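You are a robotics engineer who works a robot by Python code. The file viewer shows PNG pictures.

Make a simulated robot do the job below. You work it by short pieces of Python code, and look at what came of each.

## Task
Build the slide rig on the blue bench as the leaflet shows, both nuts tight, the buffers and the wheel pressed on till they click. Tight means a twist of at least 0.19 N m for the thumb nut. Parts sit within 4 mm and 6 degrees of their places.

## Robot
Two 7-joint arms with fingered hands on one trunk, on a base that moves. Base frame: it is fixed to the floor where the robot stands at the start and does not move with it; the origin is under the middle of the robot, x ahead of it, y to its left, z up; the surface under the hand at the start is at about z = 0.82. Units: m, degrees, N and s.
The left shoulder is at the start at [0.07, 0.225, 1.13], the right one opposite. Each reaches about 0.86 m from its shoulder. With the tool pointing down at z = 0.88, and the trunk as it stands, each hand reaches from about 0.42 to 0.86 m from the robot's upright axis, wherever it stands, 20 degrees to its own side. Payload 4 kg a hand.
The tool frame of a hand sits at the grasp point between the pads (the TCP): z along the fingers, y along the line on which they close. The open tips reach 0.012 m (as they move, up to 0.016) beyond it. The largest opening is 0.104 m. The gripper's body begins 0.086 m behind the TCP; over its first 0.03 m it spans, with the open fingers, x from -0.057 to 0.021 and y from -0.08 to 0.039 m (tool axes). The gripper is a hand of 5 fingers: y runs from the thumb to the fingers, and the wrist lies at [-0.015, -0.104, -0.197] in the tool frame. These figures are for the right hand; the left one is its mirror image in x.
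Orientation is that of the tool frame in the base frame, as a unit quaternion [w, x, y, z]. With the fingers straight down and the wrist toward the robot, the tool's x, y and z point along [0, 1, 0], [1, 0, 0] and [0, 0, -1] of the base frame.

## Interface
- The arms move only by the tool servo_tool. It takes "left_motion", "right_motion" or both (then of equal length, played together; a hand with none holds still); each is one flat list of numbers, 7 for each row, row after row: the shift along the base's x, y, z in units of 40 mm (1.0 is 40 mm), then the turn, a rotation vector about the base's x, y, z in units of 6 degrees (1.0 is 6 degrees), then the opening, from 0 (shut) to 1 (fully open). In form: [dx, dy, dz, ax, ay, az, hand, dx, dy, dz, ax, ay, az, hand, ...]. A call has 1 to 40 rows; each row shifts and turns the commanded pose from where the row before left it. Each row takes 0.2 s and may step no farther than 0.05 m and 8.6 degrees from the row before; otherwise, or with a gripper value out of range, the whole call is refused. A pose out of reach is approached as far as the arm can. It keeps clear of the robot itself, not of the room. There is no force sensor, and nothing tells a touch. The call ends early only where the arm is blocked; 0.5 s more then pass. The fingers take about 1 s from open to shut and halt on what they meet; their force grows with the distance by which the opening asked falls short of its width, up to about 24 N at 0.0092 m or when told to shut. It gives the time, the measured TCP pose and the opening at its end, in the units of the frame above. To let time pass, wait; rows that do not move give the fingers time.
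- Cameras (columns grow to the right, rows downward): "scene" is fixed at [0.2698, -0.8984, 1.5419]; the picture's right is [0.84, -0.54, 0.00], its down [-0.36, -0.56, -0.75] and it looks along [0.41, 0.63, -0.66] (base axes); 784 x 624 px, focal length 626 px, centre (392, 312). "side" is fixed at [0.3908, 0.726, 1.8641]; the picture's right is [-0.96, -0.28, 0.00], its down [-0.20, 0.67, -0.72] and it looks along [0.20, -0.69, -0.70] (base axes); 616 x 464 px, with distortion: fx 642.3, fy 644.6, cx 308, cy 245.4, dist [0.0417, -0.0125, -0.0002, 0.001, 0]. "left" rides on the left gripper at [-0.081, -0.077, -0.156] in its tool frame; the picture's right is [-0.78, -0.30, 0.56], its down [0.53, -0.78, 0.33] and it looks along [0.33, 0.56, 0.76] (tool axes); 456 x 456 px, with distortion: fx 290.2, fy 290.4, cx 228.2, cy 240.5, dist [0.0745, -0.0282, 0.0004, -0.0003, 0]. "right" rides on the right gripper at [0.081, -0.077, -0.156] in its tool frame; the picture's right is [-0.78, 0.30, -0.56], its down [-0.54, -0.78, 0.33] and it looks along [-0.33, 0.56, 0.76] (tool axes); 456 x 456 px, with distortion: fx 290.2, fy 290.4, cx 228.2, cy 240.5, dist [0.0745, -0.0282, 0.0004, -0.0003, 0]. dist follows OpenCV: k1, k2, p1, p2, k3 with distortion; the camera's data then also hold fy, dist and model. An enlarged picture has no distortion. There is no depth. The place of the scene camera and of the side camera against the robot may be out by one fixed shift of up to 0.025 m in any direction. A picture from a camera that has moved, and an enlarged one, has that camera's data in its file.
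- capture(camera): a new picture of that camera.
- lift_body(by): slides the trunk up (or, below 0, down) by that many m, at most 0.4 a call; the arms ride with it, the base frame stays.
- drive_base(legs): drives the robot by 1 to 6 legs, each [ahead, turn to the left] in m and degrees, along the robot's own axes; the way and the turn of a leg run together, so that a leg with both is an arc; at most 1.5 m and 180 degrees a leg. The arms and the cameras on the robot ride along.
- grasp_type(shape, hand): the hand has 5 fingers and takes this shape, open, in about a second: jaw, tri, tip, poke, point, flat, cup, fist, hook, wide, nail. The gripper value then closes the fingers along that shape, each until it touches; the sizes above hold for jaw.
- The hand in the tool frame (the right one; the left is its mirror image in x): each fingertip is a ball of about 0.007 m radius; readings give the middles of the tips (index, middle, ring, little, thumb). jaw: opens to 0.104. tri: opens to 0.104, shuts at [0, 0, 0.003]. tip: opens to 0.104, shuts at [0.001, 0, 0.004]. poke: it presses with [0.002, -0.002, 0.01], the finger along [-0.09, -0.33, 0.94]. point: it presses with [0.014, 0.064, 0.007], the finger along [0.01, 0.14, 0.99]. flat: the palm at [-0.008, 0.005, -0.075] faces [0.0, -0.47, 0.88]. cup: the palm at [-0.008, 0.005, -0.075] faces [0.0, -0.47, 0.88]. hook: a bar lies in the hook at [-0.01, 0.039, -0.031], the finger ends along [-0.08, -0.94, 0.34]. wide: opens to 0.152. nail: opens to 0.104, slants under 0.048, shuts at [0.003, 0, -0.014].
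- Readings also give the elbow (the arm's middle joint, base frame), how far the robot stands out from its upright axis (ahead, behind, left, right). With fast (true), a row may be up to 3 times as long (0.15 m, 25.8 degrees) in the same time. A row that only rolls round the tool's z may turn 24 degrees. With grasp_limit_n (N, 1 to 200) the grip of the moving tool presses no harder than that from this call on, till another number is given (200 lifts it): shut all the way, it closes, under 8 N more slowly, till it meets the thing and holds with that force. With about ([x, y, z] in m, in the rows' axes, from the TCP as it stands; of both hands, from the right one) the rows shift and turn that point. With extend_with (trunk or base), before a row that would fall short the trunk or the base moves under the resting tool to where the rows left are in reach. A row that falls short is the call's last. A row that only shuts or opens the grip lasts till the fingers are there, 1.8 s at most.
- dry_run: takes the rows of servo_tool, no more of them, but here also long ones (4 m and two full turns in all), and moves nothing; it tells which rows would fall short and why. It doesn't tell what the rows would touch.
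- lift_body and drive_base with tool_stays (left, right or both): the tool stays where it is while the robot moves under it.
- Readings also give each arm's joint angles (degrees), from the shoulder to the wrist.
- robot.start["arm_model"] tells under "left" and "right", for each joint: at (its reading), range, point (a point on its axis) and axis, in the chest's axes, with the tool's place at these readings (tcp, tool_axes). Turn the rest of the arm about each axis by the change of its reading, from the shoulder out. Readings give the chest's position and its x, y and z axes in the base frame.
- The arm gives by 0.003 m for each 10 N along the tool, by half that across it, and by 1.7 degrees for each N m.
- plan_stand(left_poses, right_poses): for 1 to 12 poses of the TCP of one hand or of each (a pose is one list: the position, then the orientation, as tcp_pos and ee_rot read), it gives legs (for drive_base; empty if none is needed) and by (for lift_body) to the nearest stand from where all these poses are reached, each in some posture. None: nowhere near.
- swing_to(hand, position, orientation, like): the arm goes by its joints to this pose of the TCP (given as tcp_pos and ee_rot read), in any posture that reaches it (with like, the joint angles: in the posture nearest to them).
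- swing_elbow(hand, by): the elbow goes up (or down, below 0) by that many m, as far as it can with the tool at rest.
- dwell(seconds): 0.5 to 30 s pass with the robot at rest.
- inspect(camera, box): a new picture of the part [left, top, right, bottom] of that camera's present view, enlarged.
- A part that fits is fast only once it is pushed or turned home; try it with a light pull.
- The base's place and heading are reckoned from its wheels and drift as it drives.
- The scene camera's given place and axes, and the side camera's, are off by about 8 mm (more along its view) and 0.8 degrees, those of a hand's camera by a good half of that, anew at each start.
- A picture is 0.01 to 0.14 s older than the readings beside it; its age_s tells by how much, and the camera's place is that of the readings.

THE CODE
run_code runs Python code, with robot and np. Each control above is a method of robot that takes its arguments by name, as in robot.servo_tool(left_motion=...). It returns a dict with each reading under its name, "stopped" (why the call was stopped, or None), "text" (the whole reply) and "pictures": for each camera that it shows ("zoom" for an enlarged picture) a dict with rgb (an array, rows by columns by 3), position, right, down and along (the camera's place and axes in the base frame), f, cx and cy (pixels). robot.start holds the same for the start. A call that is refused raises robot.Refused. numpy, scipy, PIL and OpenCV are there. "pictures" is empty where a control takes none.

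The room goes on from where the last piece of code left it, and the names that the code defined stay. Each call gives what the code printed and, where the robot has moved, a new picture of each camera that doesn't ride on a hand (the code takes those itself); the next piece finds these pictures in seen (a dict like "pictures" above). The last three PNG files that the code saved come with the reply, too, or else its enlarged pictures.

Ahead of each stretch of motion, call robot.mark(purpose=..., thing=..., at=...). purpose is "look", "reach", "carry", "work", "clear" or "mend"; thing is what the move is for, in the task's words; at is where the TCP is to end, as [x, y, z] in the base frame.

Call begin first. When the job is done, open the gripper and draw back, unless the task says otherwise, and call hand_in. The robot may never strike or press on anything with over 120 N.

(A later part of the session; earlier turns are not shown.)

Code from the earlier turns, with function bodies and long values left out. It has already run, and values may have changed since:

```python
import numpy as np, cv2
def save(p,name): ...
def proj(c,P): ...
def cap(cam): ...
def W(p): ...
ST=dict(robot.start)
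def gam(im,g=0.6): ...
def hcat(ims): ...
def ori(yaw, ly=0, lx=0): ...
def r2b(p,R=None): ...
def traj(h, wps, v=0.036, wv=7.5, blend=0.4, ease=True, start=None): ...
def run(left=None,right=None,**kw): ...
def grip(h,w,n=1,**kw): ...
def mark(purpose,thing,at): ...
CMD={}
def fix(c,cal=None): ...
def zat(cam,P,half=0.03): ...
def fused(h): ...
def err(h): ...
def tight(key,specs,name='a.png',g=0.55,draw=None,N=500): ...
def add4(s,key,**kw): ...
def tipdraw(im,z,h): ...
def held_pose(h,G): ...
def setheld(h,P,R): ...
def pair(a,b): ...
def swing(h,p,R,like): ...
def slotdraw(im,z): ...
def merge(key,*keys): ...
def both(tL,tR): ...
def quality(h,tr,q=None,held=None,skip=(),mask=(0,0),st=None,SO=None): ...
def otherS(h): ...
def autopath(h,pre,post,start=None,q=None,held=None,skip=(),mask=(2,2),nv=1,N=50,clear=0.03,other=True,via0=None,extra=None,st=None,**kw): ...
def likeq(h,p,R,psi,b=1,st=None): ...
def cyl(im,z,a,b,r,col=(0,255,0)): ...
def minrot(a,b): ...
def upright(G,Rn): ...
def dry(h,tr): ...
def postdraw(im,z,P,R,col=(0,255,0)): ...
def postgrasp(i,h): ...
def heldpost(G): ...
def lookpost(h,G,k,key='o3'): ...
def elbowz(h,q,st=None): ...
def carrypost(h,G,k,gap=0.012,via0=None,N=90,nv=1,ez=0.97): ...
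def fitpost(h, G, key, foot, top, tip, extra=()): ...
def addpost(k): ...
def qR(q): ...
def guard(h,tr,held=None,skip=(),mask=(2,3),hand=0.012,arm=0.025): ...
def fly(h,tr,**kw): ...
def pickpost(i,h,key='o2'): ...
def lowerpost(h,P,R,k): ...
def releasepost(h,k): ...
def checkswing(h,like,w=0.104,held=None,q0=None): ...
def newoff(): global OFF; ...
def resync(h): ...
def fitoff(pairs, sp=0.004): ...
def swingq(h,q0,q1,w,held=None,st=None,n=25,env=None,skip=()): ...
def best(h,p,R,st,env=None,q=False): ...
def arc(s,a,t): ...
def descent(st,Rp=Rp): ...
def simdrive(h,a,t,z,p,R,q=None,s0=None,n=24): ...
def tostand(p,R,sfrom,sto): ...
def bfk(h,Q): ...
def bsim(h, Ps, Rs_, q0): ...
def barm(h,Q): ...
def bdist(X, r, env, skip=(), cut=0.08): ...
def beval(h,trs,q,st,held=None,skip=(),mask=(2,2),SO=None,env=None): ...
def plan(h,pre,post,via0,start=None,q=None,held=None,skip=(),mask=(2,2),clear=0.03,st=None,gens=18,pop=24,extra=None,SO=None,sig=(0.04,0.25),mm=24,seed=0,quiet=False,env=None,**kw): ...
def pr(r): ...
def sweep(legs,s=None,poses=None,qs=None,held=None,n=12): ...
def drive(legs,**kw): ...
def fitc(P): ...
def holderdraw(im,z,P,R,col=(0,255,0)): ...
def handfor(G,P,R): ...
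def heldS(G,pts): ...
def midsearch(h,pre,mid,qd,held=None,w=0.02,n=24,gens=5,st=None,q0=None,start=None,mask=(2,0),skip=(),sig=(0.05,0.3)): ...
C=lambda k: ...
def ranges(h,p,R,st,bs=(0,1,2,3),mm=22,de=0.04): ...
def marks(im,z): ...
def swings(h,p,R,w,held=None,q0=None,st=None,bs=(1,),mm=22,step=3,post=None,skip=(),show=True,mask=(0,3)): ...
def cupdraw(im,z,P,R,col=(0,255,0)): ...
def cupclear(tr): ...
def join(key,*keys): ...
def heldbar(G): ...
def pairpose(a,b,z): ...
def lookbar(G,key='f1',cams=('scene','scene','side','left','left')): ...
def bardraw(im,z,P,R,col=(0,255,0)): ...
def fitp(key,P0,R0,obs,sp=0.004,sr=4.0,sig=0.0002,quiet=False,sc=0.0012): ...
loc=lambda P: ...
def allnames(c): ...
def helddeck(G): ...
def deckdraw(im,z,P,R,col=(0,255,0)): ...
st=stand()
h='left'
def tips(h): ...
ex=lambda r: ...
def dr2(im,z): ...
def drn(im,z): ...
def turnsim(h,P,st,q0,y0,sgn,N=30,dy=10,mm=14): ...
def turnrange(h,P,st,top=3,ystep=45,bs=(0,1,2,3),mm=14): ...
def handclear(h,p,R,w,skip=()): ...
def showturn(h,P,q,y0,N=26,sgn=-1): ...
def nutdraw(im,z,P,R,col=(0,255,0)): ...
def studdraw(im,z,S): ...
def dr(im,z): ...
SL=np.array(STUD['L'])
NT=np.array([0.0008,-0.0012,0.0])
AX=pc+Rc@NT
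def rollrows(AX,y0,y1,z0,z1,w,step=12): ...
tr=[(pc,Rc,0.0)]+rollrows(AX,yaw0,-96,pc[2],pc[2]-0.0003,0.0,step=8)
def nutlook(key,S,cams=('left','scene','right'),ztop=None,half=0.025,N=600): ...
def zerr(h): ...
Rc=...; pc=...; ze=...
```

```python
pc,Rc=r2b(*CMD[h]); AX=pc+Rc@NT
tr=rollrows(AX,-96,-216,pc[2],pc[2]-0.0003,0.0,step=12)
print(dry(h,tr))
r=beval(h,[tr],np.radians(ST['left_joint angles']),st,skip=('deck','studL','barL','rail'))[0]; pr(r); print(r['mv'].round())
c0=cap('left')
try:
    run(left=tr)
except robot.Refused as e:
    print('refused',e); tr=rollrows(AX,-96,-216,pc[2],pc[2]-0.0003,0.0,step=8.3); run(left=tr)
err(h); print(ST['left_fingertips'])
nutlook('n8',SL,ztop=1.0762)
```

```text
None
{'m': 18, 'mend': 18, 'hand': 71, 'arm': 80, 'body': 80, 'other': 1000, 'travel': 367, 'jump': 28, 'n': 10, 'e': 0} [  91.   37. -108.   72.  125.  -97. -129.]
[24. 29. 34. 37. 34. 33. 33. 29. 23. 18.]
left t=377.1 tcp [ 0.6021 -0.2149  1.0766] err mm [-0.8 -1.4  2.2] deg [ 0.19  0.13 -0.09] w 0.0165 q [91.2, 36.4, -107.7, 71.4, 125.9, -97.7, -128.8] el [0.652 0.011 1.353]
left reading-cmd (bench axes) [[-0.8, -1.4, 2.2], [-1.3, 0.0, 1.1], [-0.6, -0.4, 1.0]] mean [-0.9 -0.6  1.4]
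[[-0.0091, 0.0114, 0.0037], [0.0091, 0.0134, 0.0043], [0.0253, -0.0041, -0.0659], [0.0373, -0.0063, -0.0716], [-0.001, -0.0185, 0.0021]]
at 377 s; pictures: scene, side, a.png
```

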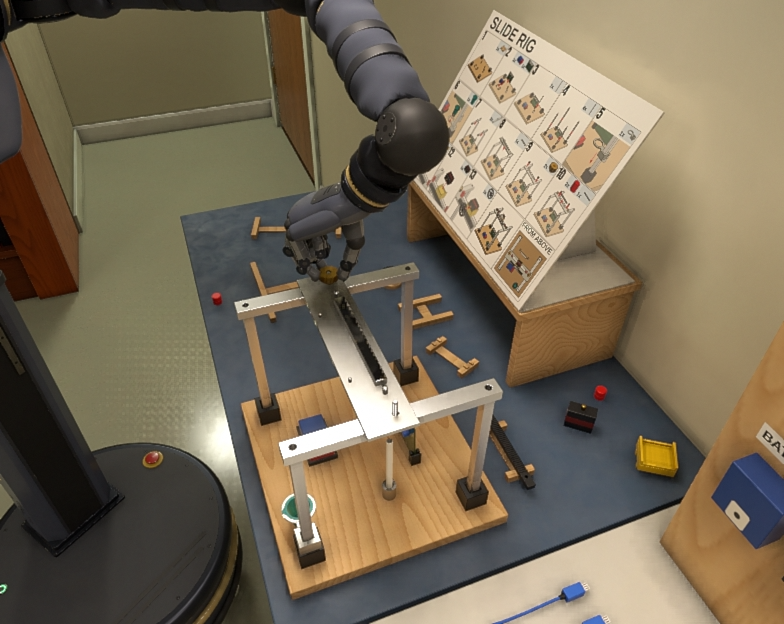

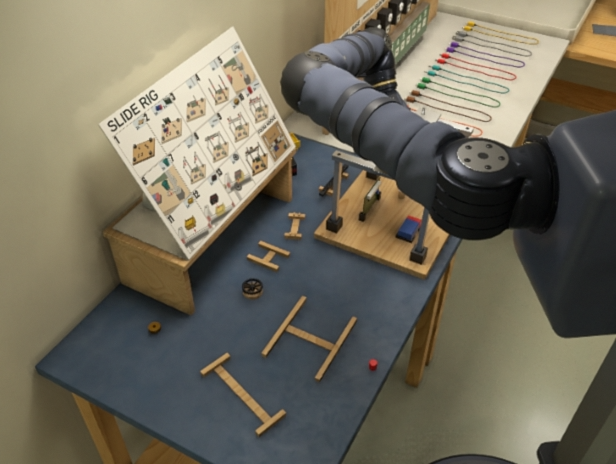

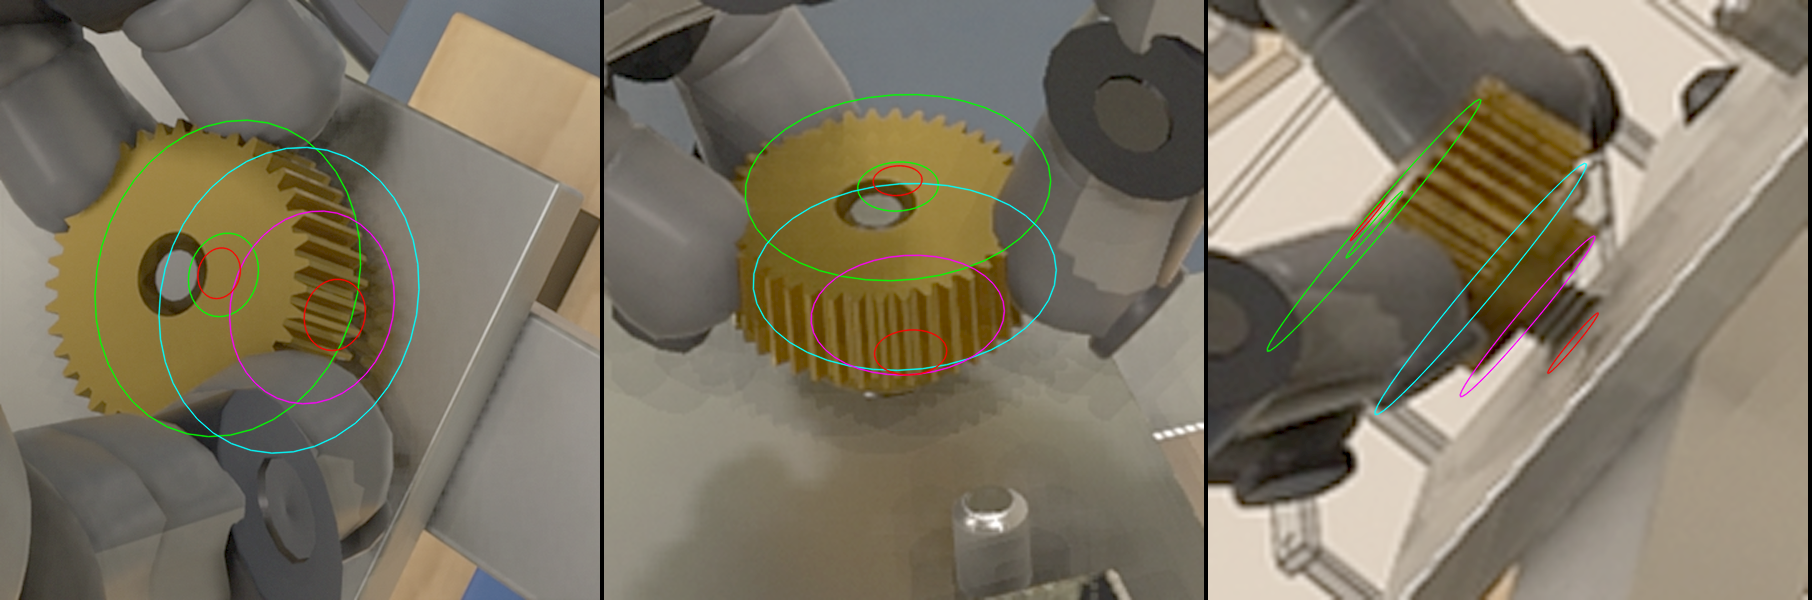

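```python
AXT={'L':np.array([[-216,0.6050,-0.2122],[-96,0.6031,-0.2140],[0,0.6041,-0.2151]])}
def axat(k,y): T_=AXT[k]; return np.array([np.interp(y,T_[:,0],T_[:,1]),np.interp(y,T_[:,0],T_[:,2]),0.0])
def npose(k,y,z,w): R=ori(y); p=axat(k,y)-R@NT; p[2]=z; return (p,R,w)
def curyaw():
    R=r2b(*CMD[h])[1]; y=np.degrees(np.arctan2(R[1,1],R[0,1])); return float(y-360 if y>60 else y)
def backrows(k,y1,zg,zup=1.0812,w=0.036,step=18):
    y0=curyaw(); p0,R0=r2b(*CMD[h]); o=[(p0,R0,w)]
    o.append(npose(k,y0+5,zup,w)); n=int(np.ceil((y1-y0-10)/step))
    for i in range(1,n+1): o.append(npose(k,y0+5+(y1-y0-10)*i/n,zup,w))
    o.append(npose(k,y1,zg,w)); return o
def turnrows(k,y0,y1,z0,z1,step=12):
    n=int(np.ceil((y0-y1)/step-1e-6)); return [npose(k,y0+(y1-y0)*i/n,z0+(z1-z0)*i/n,0.0) for i in range(1,n+1)]
def gapview(key,S,name='a.png'):
    Pq=np.r_[S[:2],1.068]
    tight(key,[('left',np.r_[S[:2],1.074],0.018),('scene',np.r_[S[:2],1.072],0.018),('right',Pq,0.018)],N=600,name=name,draw=lambda im,z:studdraw(im,z,np.array(S)))
tb=backrows('L',0,1.0752)
r=beval(h,[tb],np.radians(ST['left_joint angles']),st,skip=('deck','studL','barL','rail'))[0]; pr(r); print(r['mv'].round())
run(left=tb); err(h)
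gapview('n9',SL)
```

```text
{'m': 17, 'mend': 20, 'hand': 67, 'arm': 80, 'body': 80, 'other': 1000, 'travel': 678, 'jump': 41, 'n': 15, 'e': 1} [  97.   41. -114.  115.   58.  -95.  132.]
[18. 19. 28. 32. 33. 36. 31. 22. 17. 21. 25. 27. 30. 23. 20.]
left t=381.5 tcp [ 0.6051 -0.2155  1.0744] err mm [-0.2  0.4 -0.8] deg [ 0.04 -0.32  0.09] w 0.0363 q [91.8, 42.9, -107.8, 115.0, 55.2, -98.4, 130.1] el [0.668 0.047 1.36 ]
left reading-cmd (bench axes) [[-0.2, 0.4, -0.8], [-0.7, -0.2, -0.5], [0.0, -0.6, 0.5]] mean [-0.3 -0.1 -0.3]
at 382 s; pictures: scene, side, a.png
```

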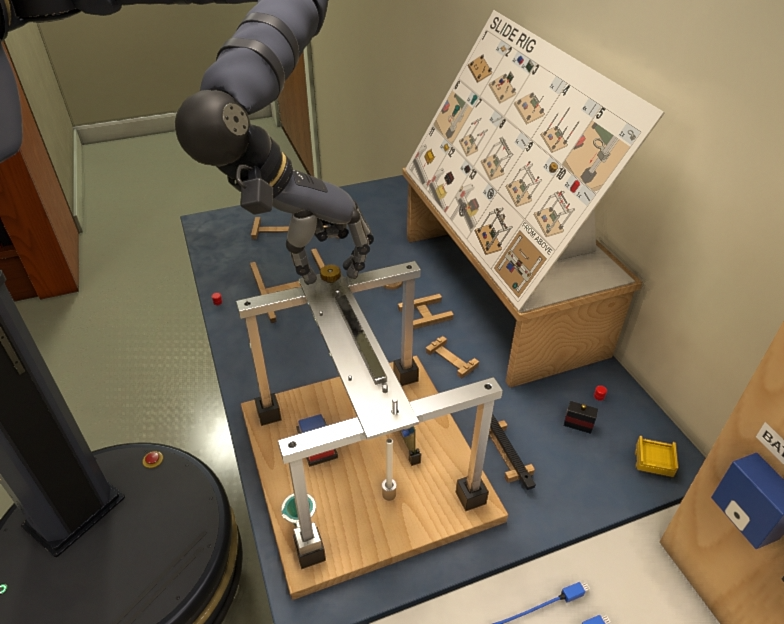

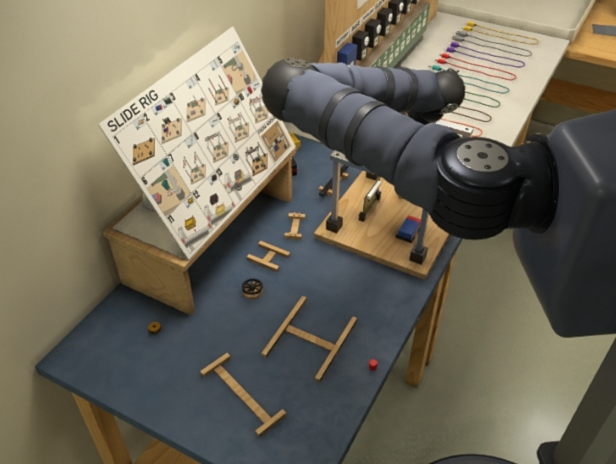

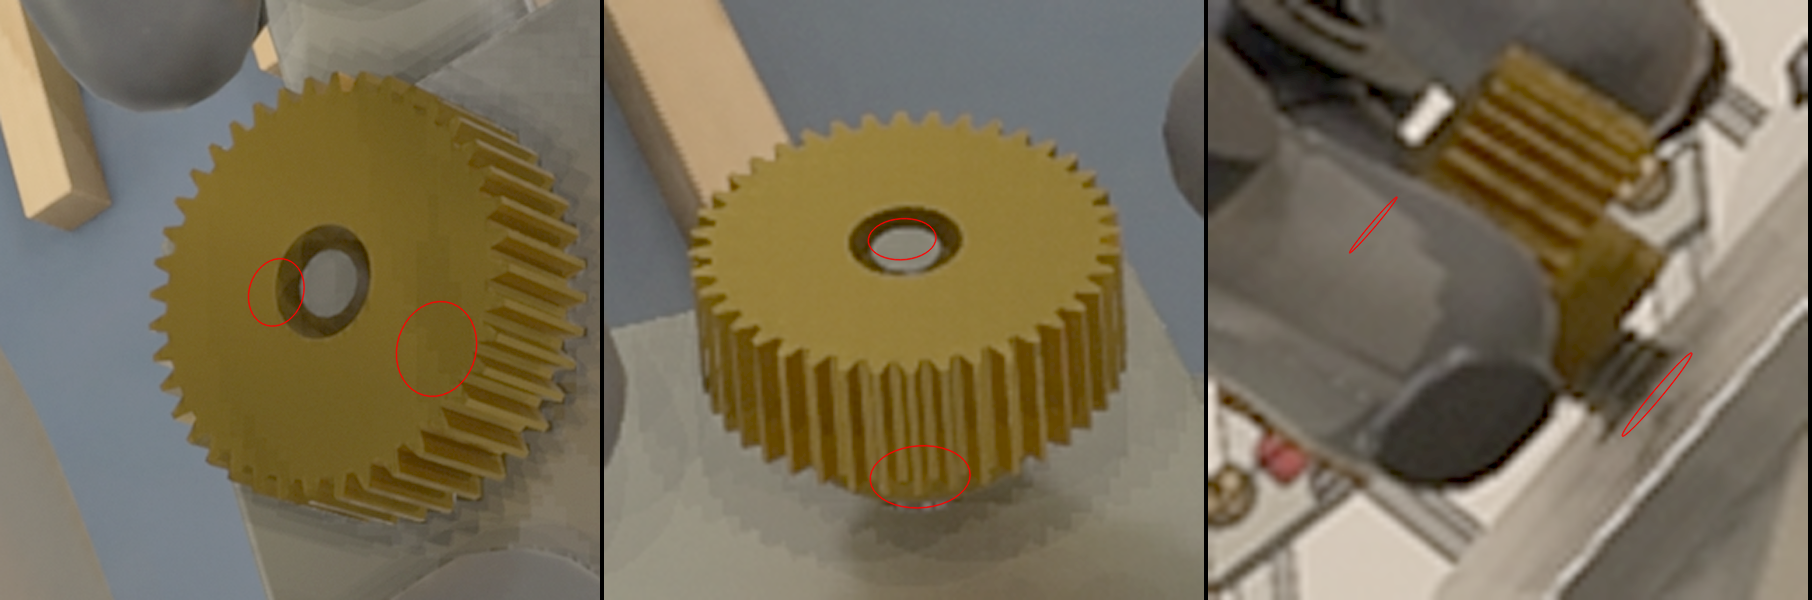

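```python
pc,Rc=r2b(*CMD[h])
tt=[(pc,Rc,0.0)]+turnrows('L',0,-216,pc[2],pc[2]-0.0008)
run(left=tt,grasp_limit_n=12); err(h); print(ST['left_fingertips'])
gapview('n10',SL)
```

```text
left t=387.0 tcp [ 0.603  -0.2119  1.0749] err mm [-1.5 -1.   0.5] deg [ 0.1   0.06 -0.09] w 0.0182 q [91.0, 37.0, -107.2, 72.0, 125.4, -97.7, -128.6] el [0.656 0.016 1.352]
left reading-cmd (bench axes) [[-1.5, -1.0, 0.5], [-0.3, -1.6, -0.2], [-0.3, -0.5, -0.1]] mean [-0.7 -1.   0.1]
[[-0.0094, 0.0117, 0.004], [0.0075, 0.0155, 0.0036], [0.0253, -0.0042, -0.0645], [0.0374, -0.0057, -0.0707], [0.0003, -0.0173, 0.0024]]
at 387 s; pictures: scene, side, a.png
```

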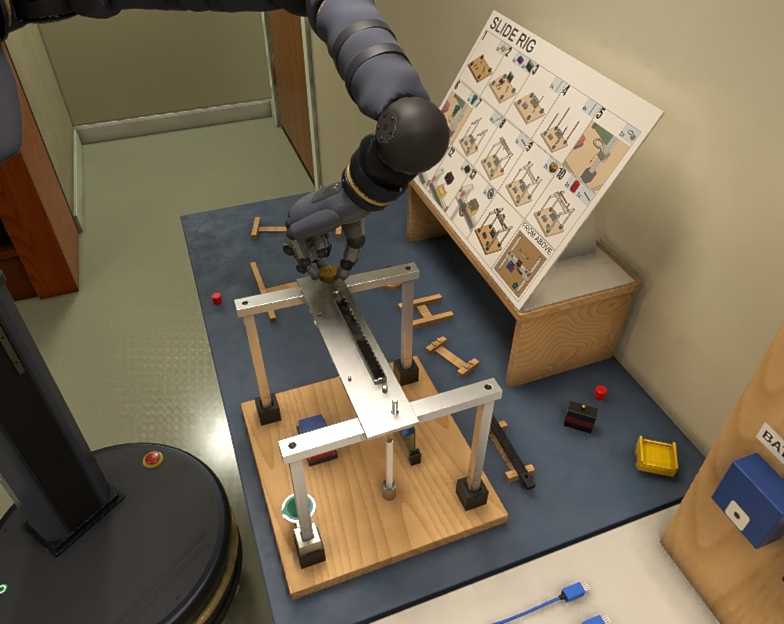

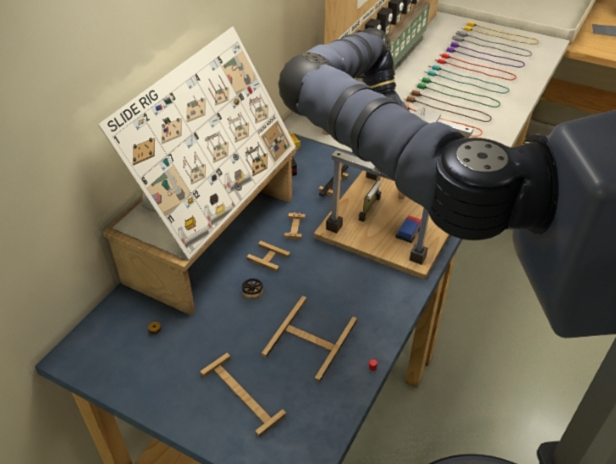

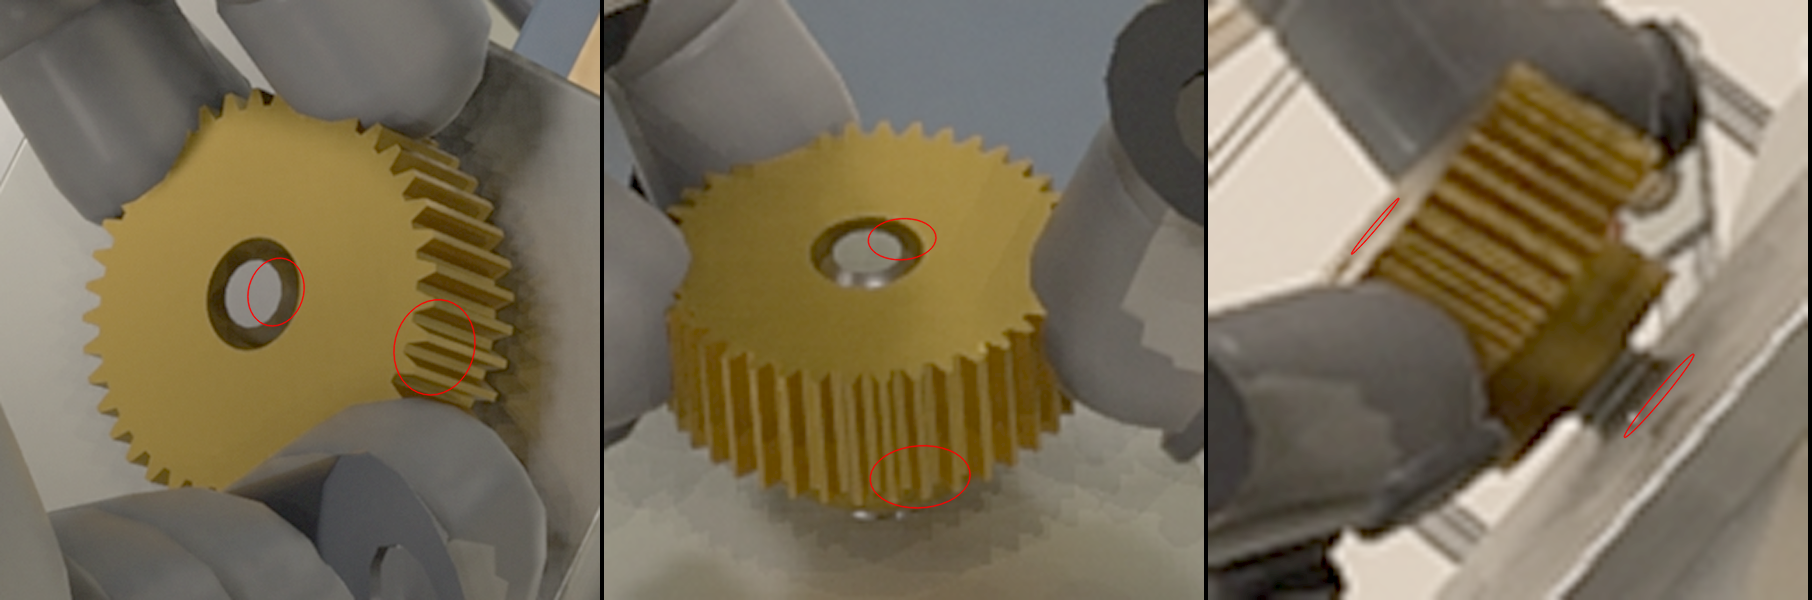

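```python
AXT['L'][0]=[-216,0.6066,-0.2123]
zg=1.0744
for k in range(2):
    tb=backrows('L',0,zg); tt=[(tb[-1][0],tb[-1][1],0.0)]+turnrows('L',0,-216,zg,zg-0.0007)
    run(left=tb+tt); err(h); zg-=0.0007
    gapview('n11_%d'%k,SL,name='ab'[k]+'.png')
print(ST['left_fingertips'])
```

```text
left t=396.5 tcp [ 0.6045 -0.2115  1.0749] err mm [-1.6 -0.6  1.2] deg [ 0.03  0.16 -0.23] w 0.0161 q [90.5, 36.9, -106.8, 71.6, 124.8, -97.9, -129.0] el [0.655 0.014 1.352]
left reading-cmd (bench axes) [[-1.7, -0.6, 1.2], [-3.0, -0.8, 1.7], [-2.7, -0.2, 1.8]] mean [-2.5 -0.5  1.6]
left t=406.4 tcp [ 0.6063 -0.2114  1.0767] err mm [ 0.2 -0.5  3.7] deg [-0.03  0.25  0.02] w 0.0167 q [91.2, 37.1, -107.3, 71.7, 125.6, -97.8, -129.0] el [0.659 0.016 1.356]
left reading-cmd (bench axes) [[0.2, -0.5, 3.7], [0.1, 0.6, 2.7], [-1.1, -1.1, 2.9]] mean [-0.3 -0.3  3.1]
[[-0.0089, 0.0131, 0.0043], [0.0071, 0.0162, 0.004], [0.0256, -0.0034, -0.0647], [0.0369, -0.006, -0.0706], [-0.0008, -0.0174, 0.0028]]
at 406 s; pictures: scene, side, a.png, b.png
```

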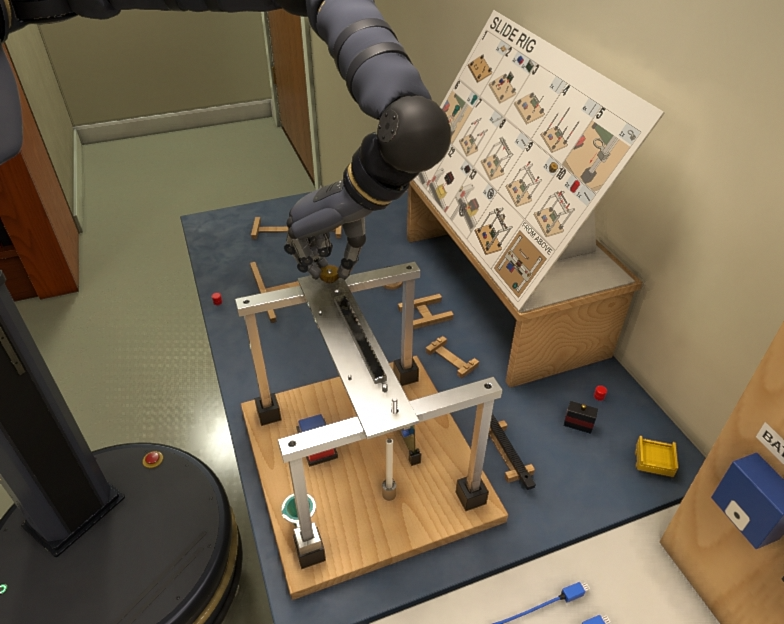

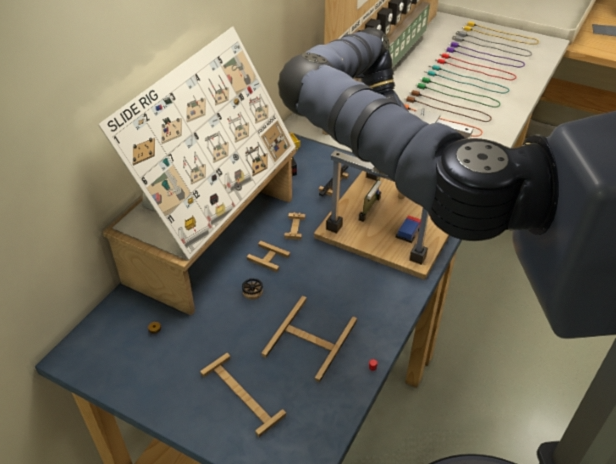

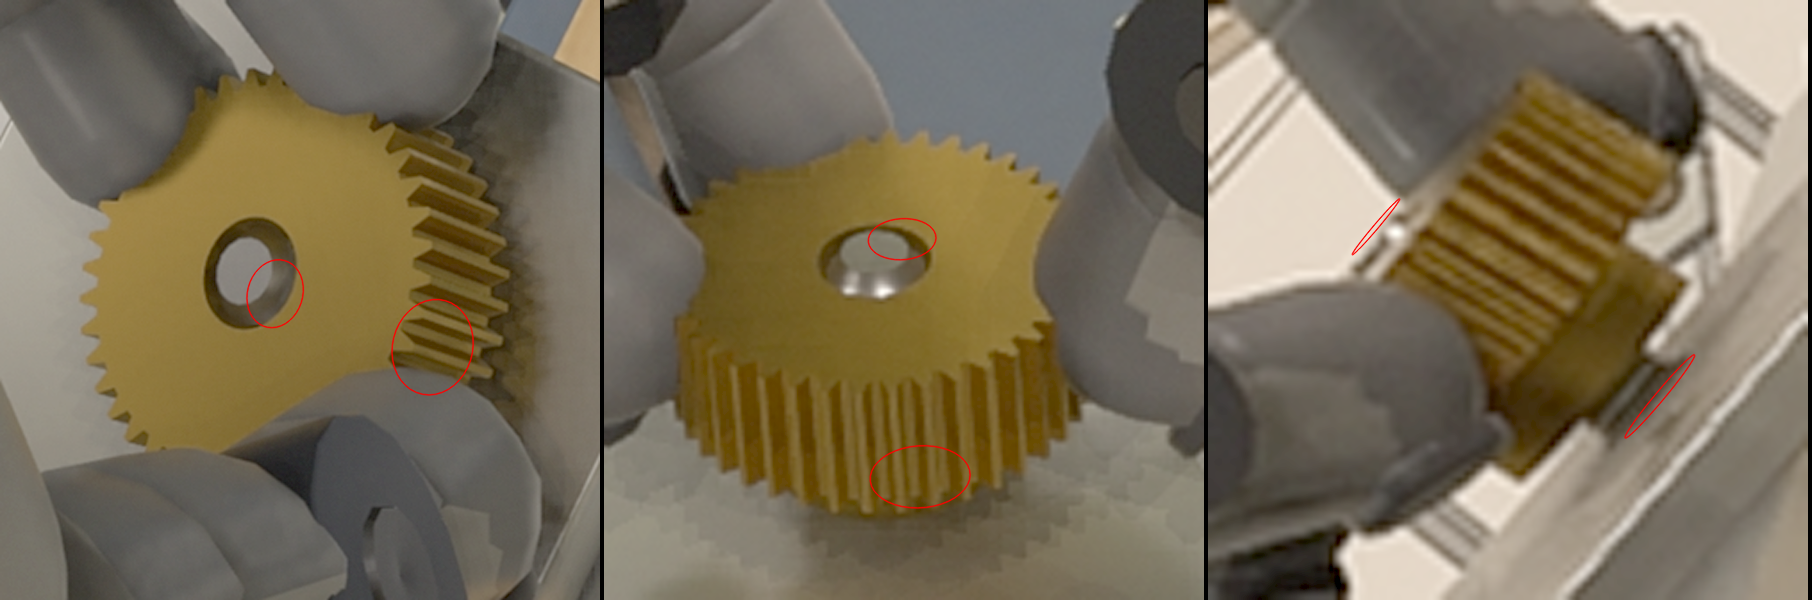

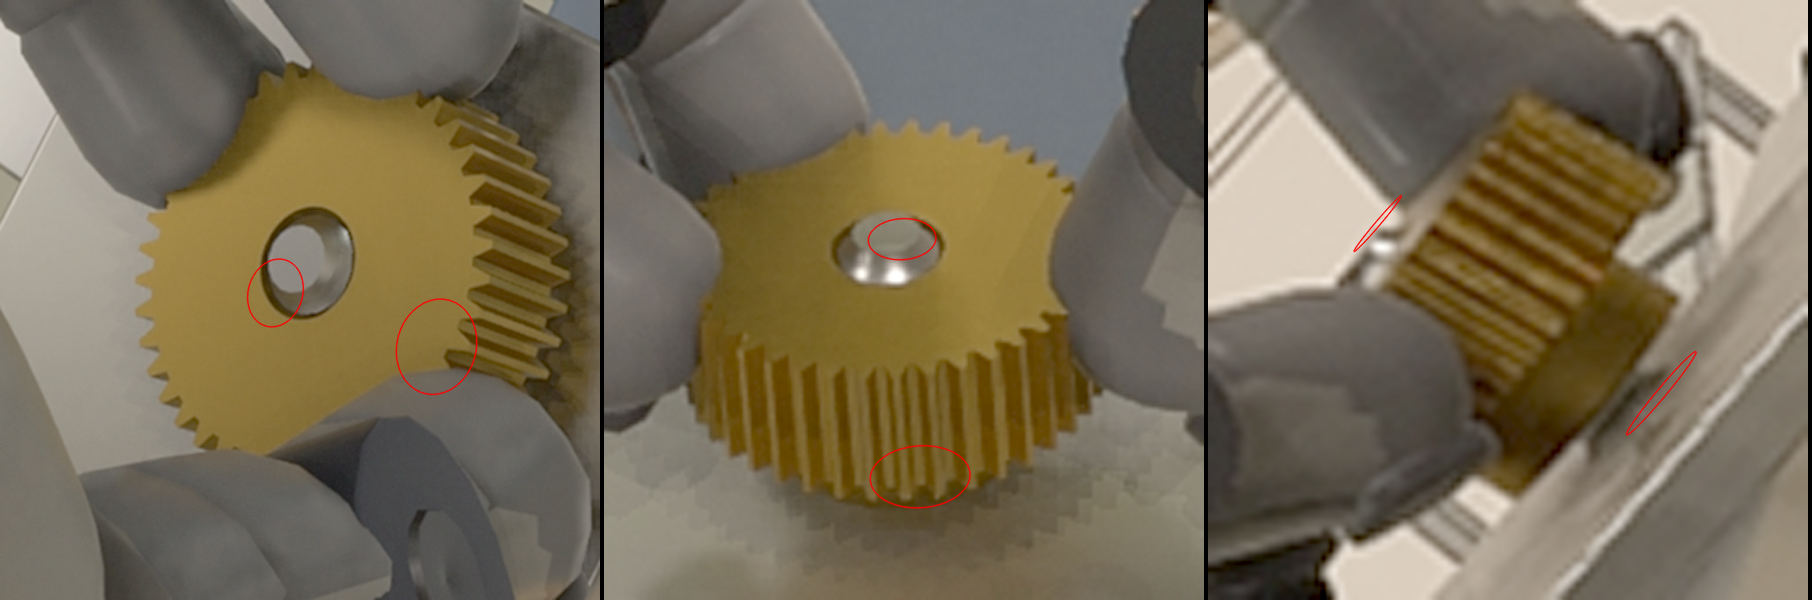

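```python
def backrows(k,y1,zg,zup=1.0812,w=0.036,step=18):
    y0=curyaw(); p0,R0=r2b(*CMD[h]); o=[(p0,R0,w)]
    o.append(npose(k,y0+5,zup,w)); n=int(np.ceil((y1-y0-5-22)/step))
    for i in range(1,n+1): o.append(npose(k,y0+5+(y1-y0-27)*i/n,zup,w))
    o.append(npose(k,y1-13.6,zg+0.001,w)); o.append(npose(k,y1-5.2,zg,w)); o.append(npose(k,y1,zg,w)); return o
zg=1.0732
for k in range(2):
    tb=backrows('L',0,zg); tt=[(tb[-1][0],tb[-1][1],0.0)]+turnrows('L',0,-216,zg,zg-0.0006)
    run(left=tb+tt); err(h); zg-=0.0006
    gapview('n12_%d'%k,SL,name='ab'[k]+'.png')
print(ST['left_fingertips'])
```

```text
left t=415.8 tcp [ 0.6054 -0.2108  1.0753] err mm [-0.7  0.2  2.7] deg [-0.32  0.06  0.02] w 0.0150 q [90.9, 37.4, -106.7, 72.1, 125.0, -97.7, -128.8] el [0.655 0.015 1.35 ]
left reading-cmd (bench axes) [[-0.7, 0.2, 2.7], [-0.6, -0.4, 1.3], [-0.8, -0.7, 2.8]] mean [-0.7 -0.3  2.3]
left t=425.7 tcp [ 0.6047 -0.2122  1.0739] err mm [-1.4 -1.2  1.9] deg [-0.03  0.25  0.02] w 0.0154 q [90.7, 37.2, -106.4, 71.8, 125.0, -98.1, -128.8] el [0.655 0.015 1.35 ]
left reading-cmd (bench axes) [[-1.4, -1.2, 1.9], [0.3, -0.6, 2.4], [-1.0, -1.4, 4.0]] mean [-0.7 -1.1  2.8]
[[-0.009, 0.012, 0.0031], [0.0088, 0.017, 0.0039], [0.0249, -0.0046, -0.0657], [0.0365, -0.006, -0.0712], [0.0014, -0.0159, 0.0032]]
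at 426 s; pictures: scene, side, a.png, b.png
```

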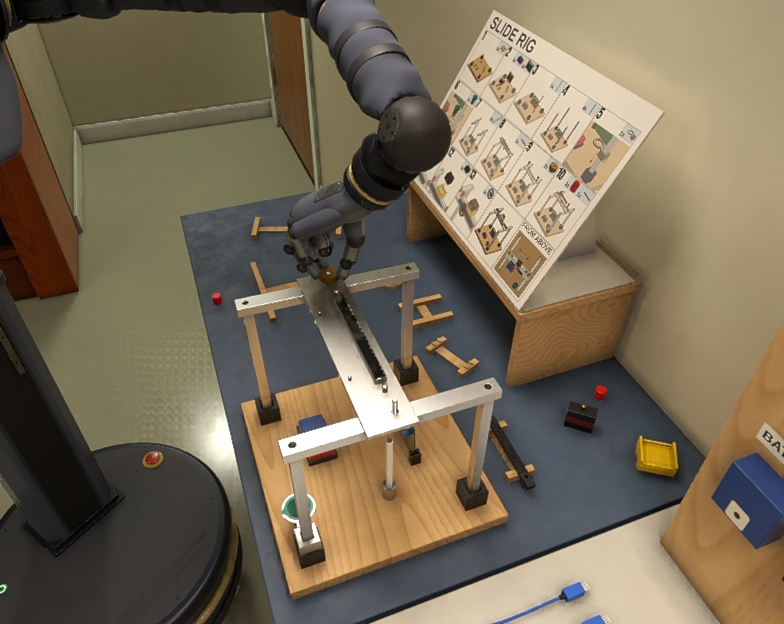

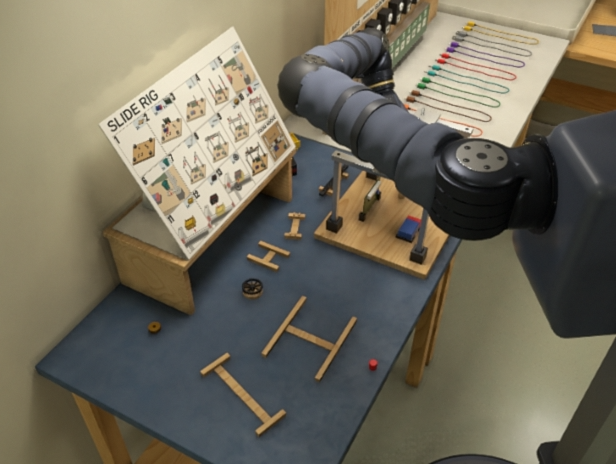

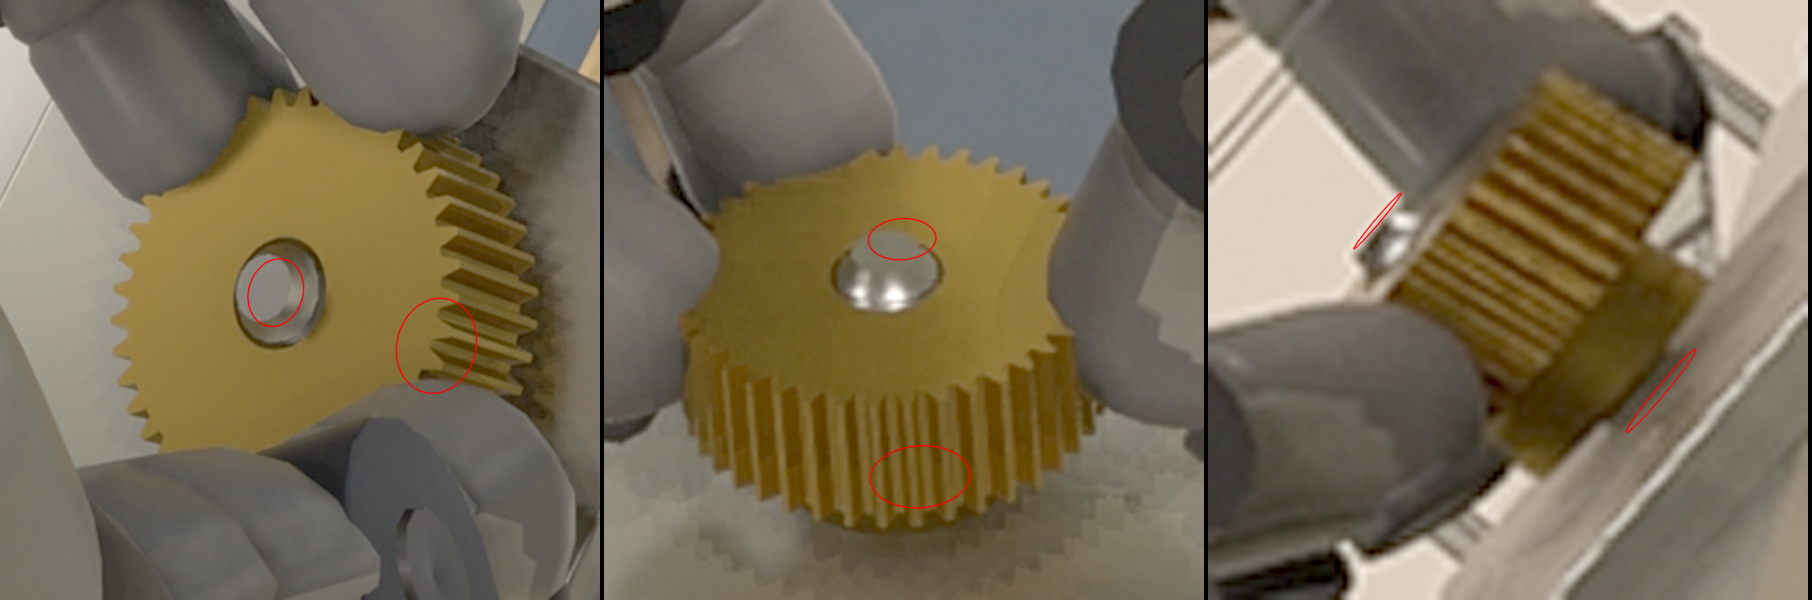

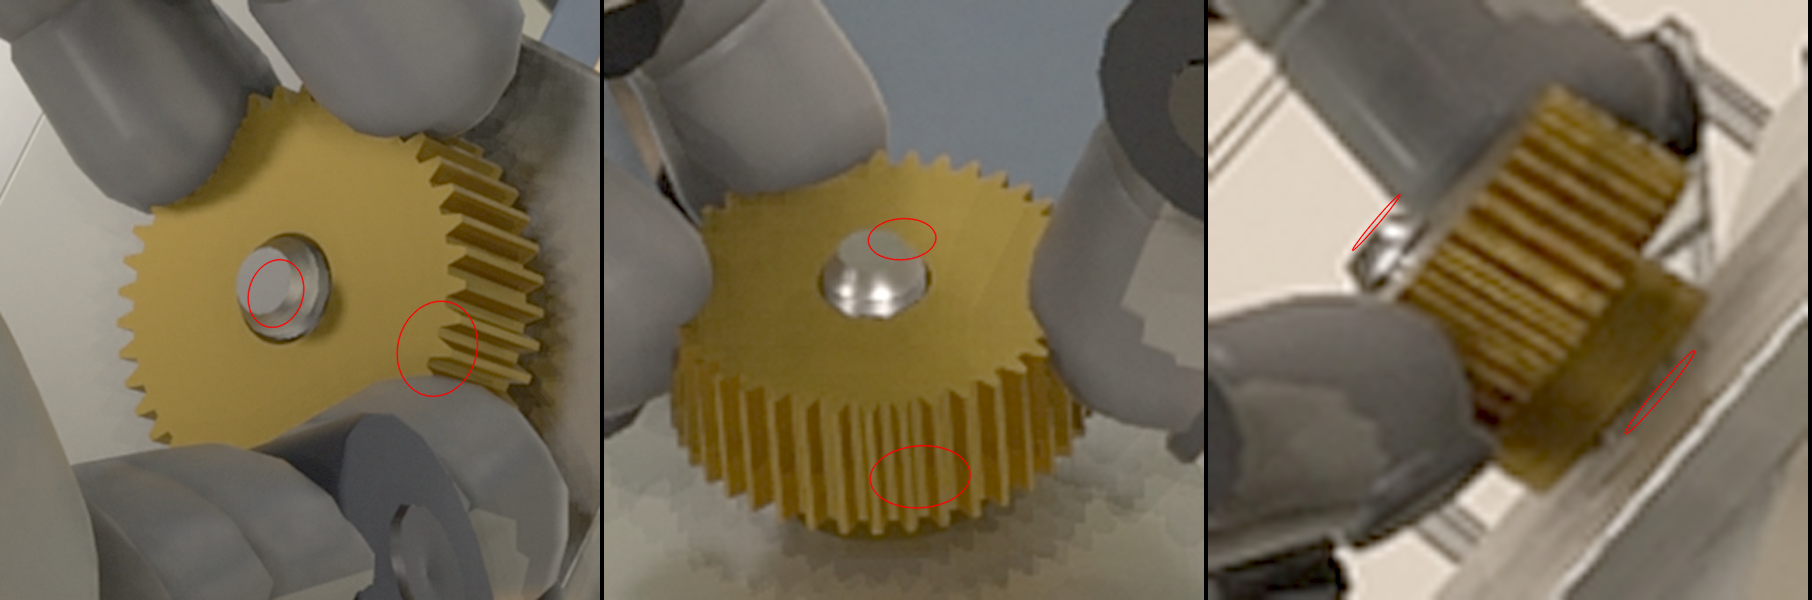

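```python
zg=1.0738
tb=backrows('L',0,zg); tt=[(tb[-1][0],tb[-1][1],0.0)]+turnrows('L',0,-216,zg,zg-0.0004)
run(left=tb+tt); err(h); print(ST['left_fingertips'])
gapview('n13',SL)
```

```text
left t=435.2 tcp [ 0.6058 -0.2123  1.0805] err mm [-0.3 -1.3  7.1] deg [-0.38  0.16  0.28] w 0.0143 q [91.4, 37.5, -106.5, 72.0, 125.4, -98.1, -128.8] el [0.656 0.017 1.353]
left reading-cmd (bench axes) [[-0.4, -1.3, 7.1], [0.1, -1.1, 6.5], [-1.1, -2.5, 7.0]] mean [-0.5 -1.6  6.9]
[[-0.0081, 0.0073, 0.0017], [0.009, 0.014, 0.0033], [0.0245, -0.0043, -0.0655], [0.0369, -0.006, -0.07], [-0.0011, -0.011, 0.0009]]
at 435 s; pictures: scene, side, a.png
```

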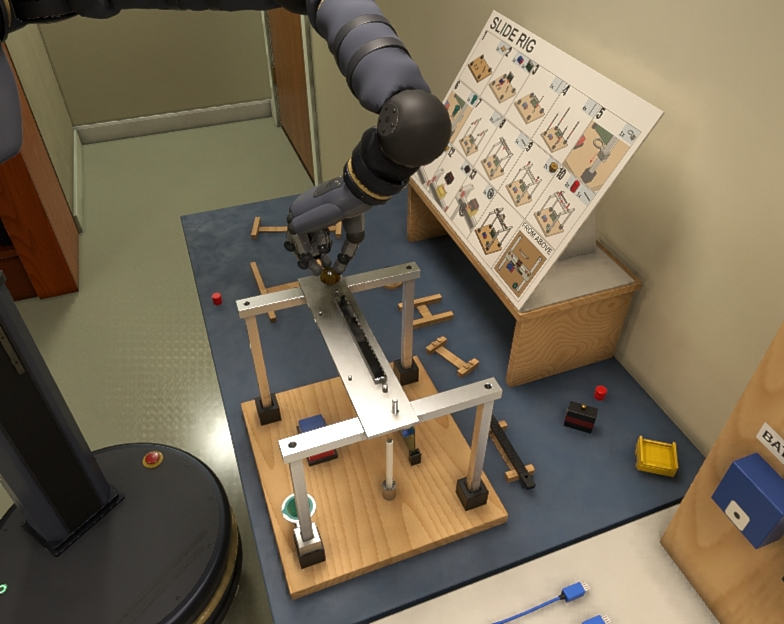

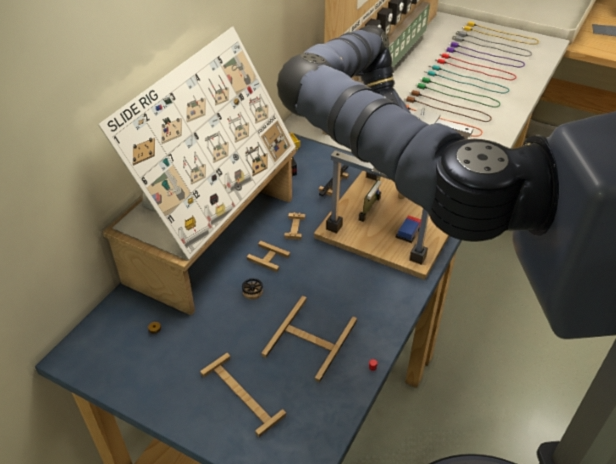

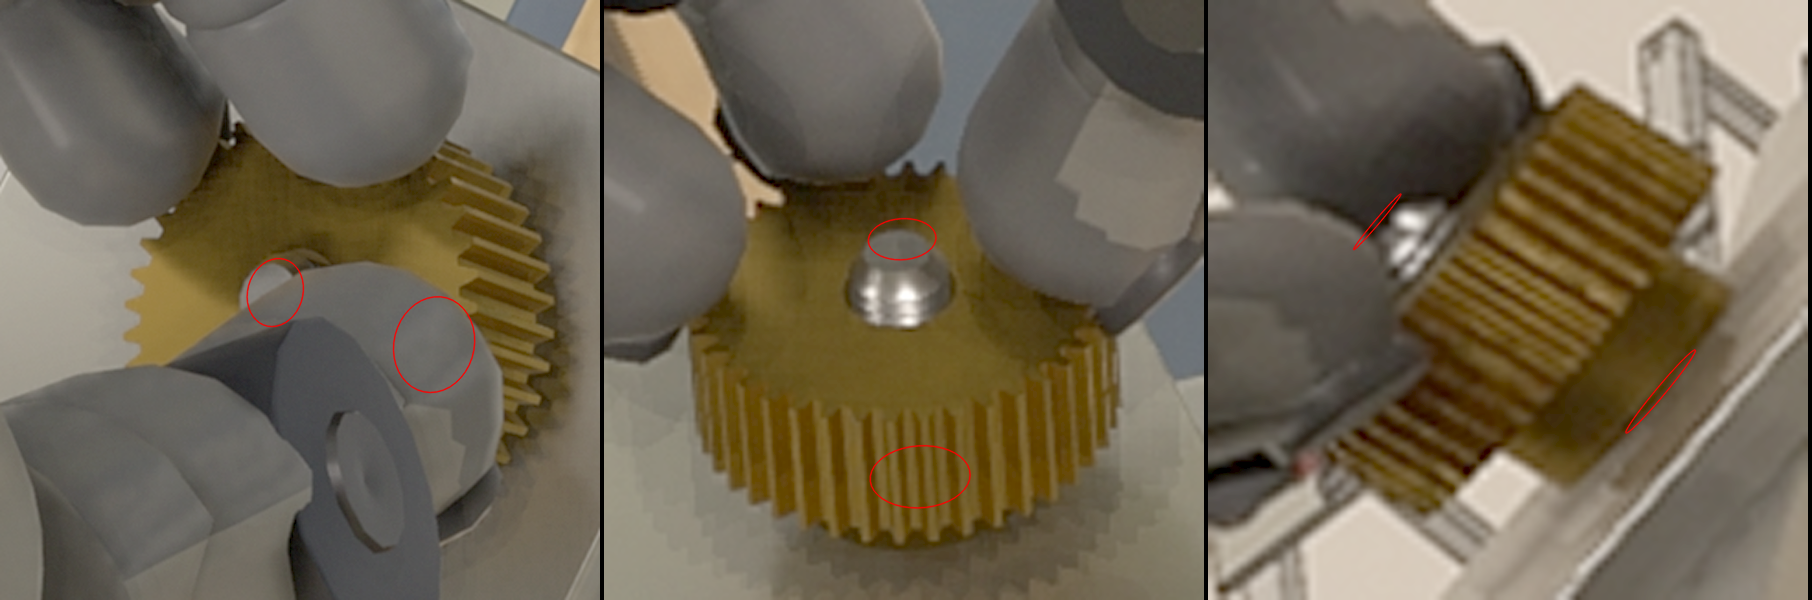

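```python
def nutphase(S,ztop,cam='scene',ret=False):
    z=zat(cam,W(np.r_[S[:2],ztop]),0.018); cf=fix(z); g=cv2.cvtColor(z['rgb'],cv2.COLOR_RGB2LAB).astype(np.float32)
    xs=np.linspace(-0.018,0.018,600); U,V=np.meshgrid(xs,-xs); P=np.c_[S[0]-V.ravel()*-1,S[1]-U.ravel(),np.full(U.size,ztop)]
    uv=proj(cf,W(P)).astype(np.float32); return cv2.remap(gam(z['rgb'],0.55),uv[:,0].reshape(600,600),uv[:,1].reshape(600,600),cv2.INTER_CUBIC)
p0,R0_=r2b(*CMD[h]); zg=1.0706
tb=[(p0,R0_,0.036)]+[npose('L',y,z,0.036) for y,z in ((-208,1.0734),(-192,1.073),(-176,1.072),(-160,1.071),(-151.6,zg),(-146,zg))]
run(left=tb); err(h)
grip(h,0.0,grasp_limit_n=16); err(h); print(ST['left_fingertips'])
I=[nutphase(SL,1.0736)]
run(left=turnrows('L',-146,-178,zg,zg,step=8)); err(h); print(ST['left_fingertips']); I.append(nutphase(SL,1.0736))
save(hcat(I),'b.png'); gapview('n14',SL)
```

```text
left t=437.9 tcp [ 0.6025 -0.2137  1.0737] err mm [-0.6 -0.4  3.1] deg [ 0.11 -0.04 -0.06] w 0.0375 q [92.0, 57.8, -107.3, 93.0, 126.4, -57.2, -70.9] el [0.678 0.129 1.357]
left reading-cmd (bench axes) [[-0.6, -0.4, 3.1], [0.4, -0.4, 4.3], [-0.1, -0.1, 3.7]] mean [-0.1 -0.3  3.7]
left t=439.2 tcp [ 0.6025 -0.214   1.0736] err mm [-0.6 -0.7  3. ] deg [ 0.11 -0.04 -0.06] w 0.0170 q [92.0, 57.7, -107.2, 93.0, 126.4, -57.3, -71.0] el [0.678 0.129 1.357]
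left reading-cmd (bench axes) [[-0.7, -0.7, 3.0], [-0.6, 0.2, 3.7], [-0.6, -1.1, 4.1]] mean [-0.6 -0.5  3.6]
[[-0.0091, 0.0124, 0.0035], [0.009, 0.016, 0.0039], [0.0248, -0.0069, -0.0561], [0.0362, -0.0086, -0.0615], [0.0006, -0.0177, 0.0029]]
left t=440.7 tcp [ 0.6036 -0.2123  1.0738] err mm [-0.6 -0.3  3.2] deg [ 0.07  0.09 -0.12] w 0.0164 q [89.8, 48.2, -104.4, 80.2, 130.3, -79.1, -99.5] el [0.674 0.078 1.345]
left reading-cmd (bench axes) [[-0.7, -0.3, 3.2], [0.2, 0.8, 3.5], [0.5, 0.3, 3.7]] mean [0.  0.3 3.5]
[[-0.0091, 0.0124, 0.0035], [0.0082, 0.0152, 0.0046], [0.0259, -0.0046, -0.0646], [0.0367, -0.0066, -0.07], [-0.0011, -0.0173, 0.0033]]
at 441 s; pictures: scene, side, b.png, a.png
```

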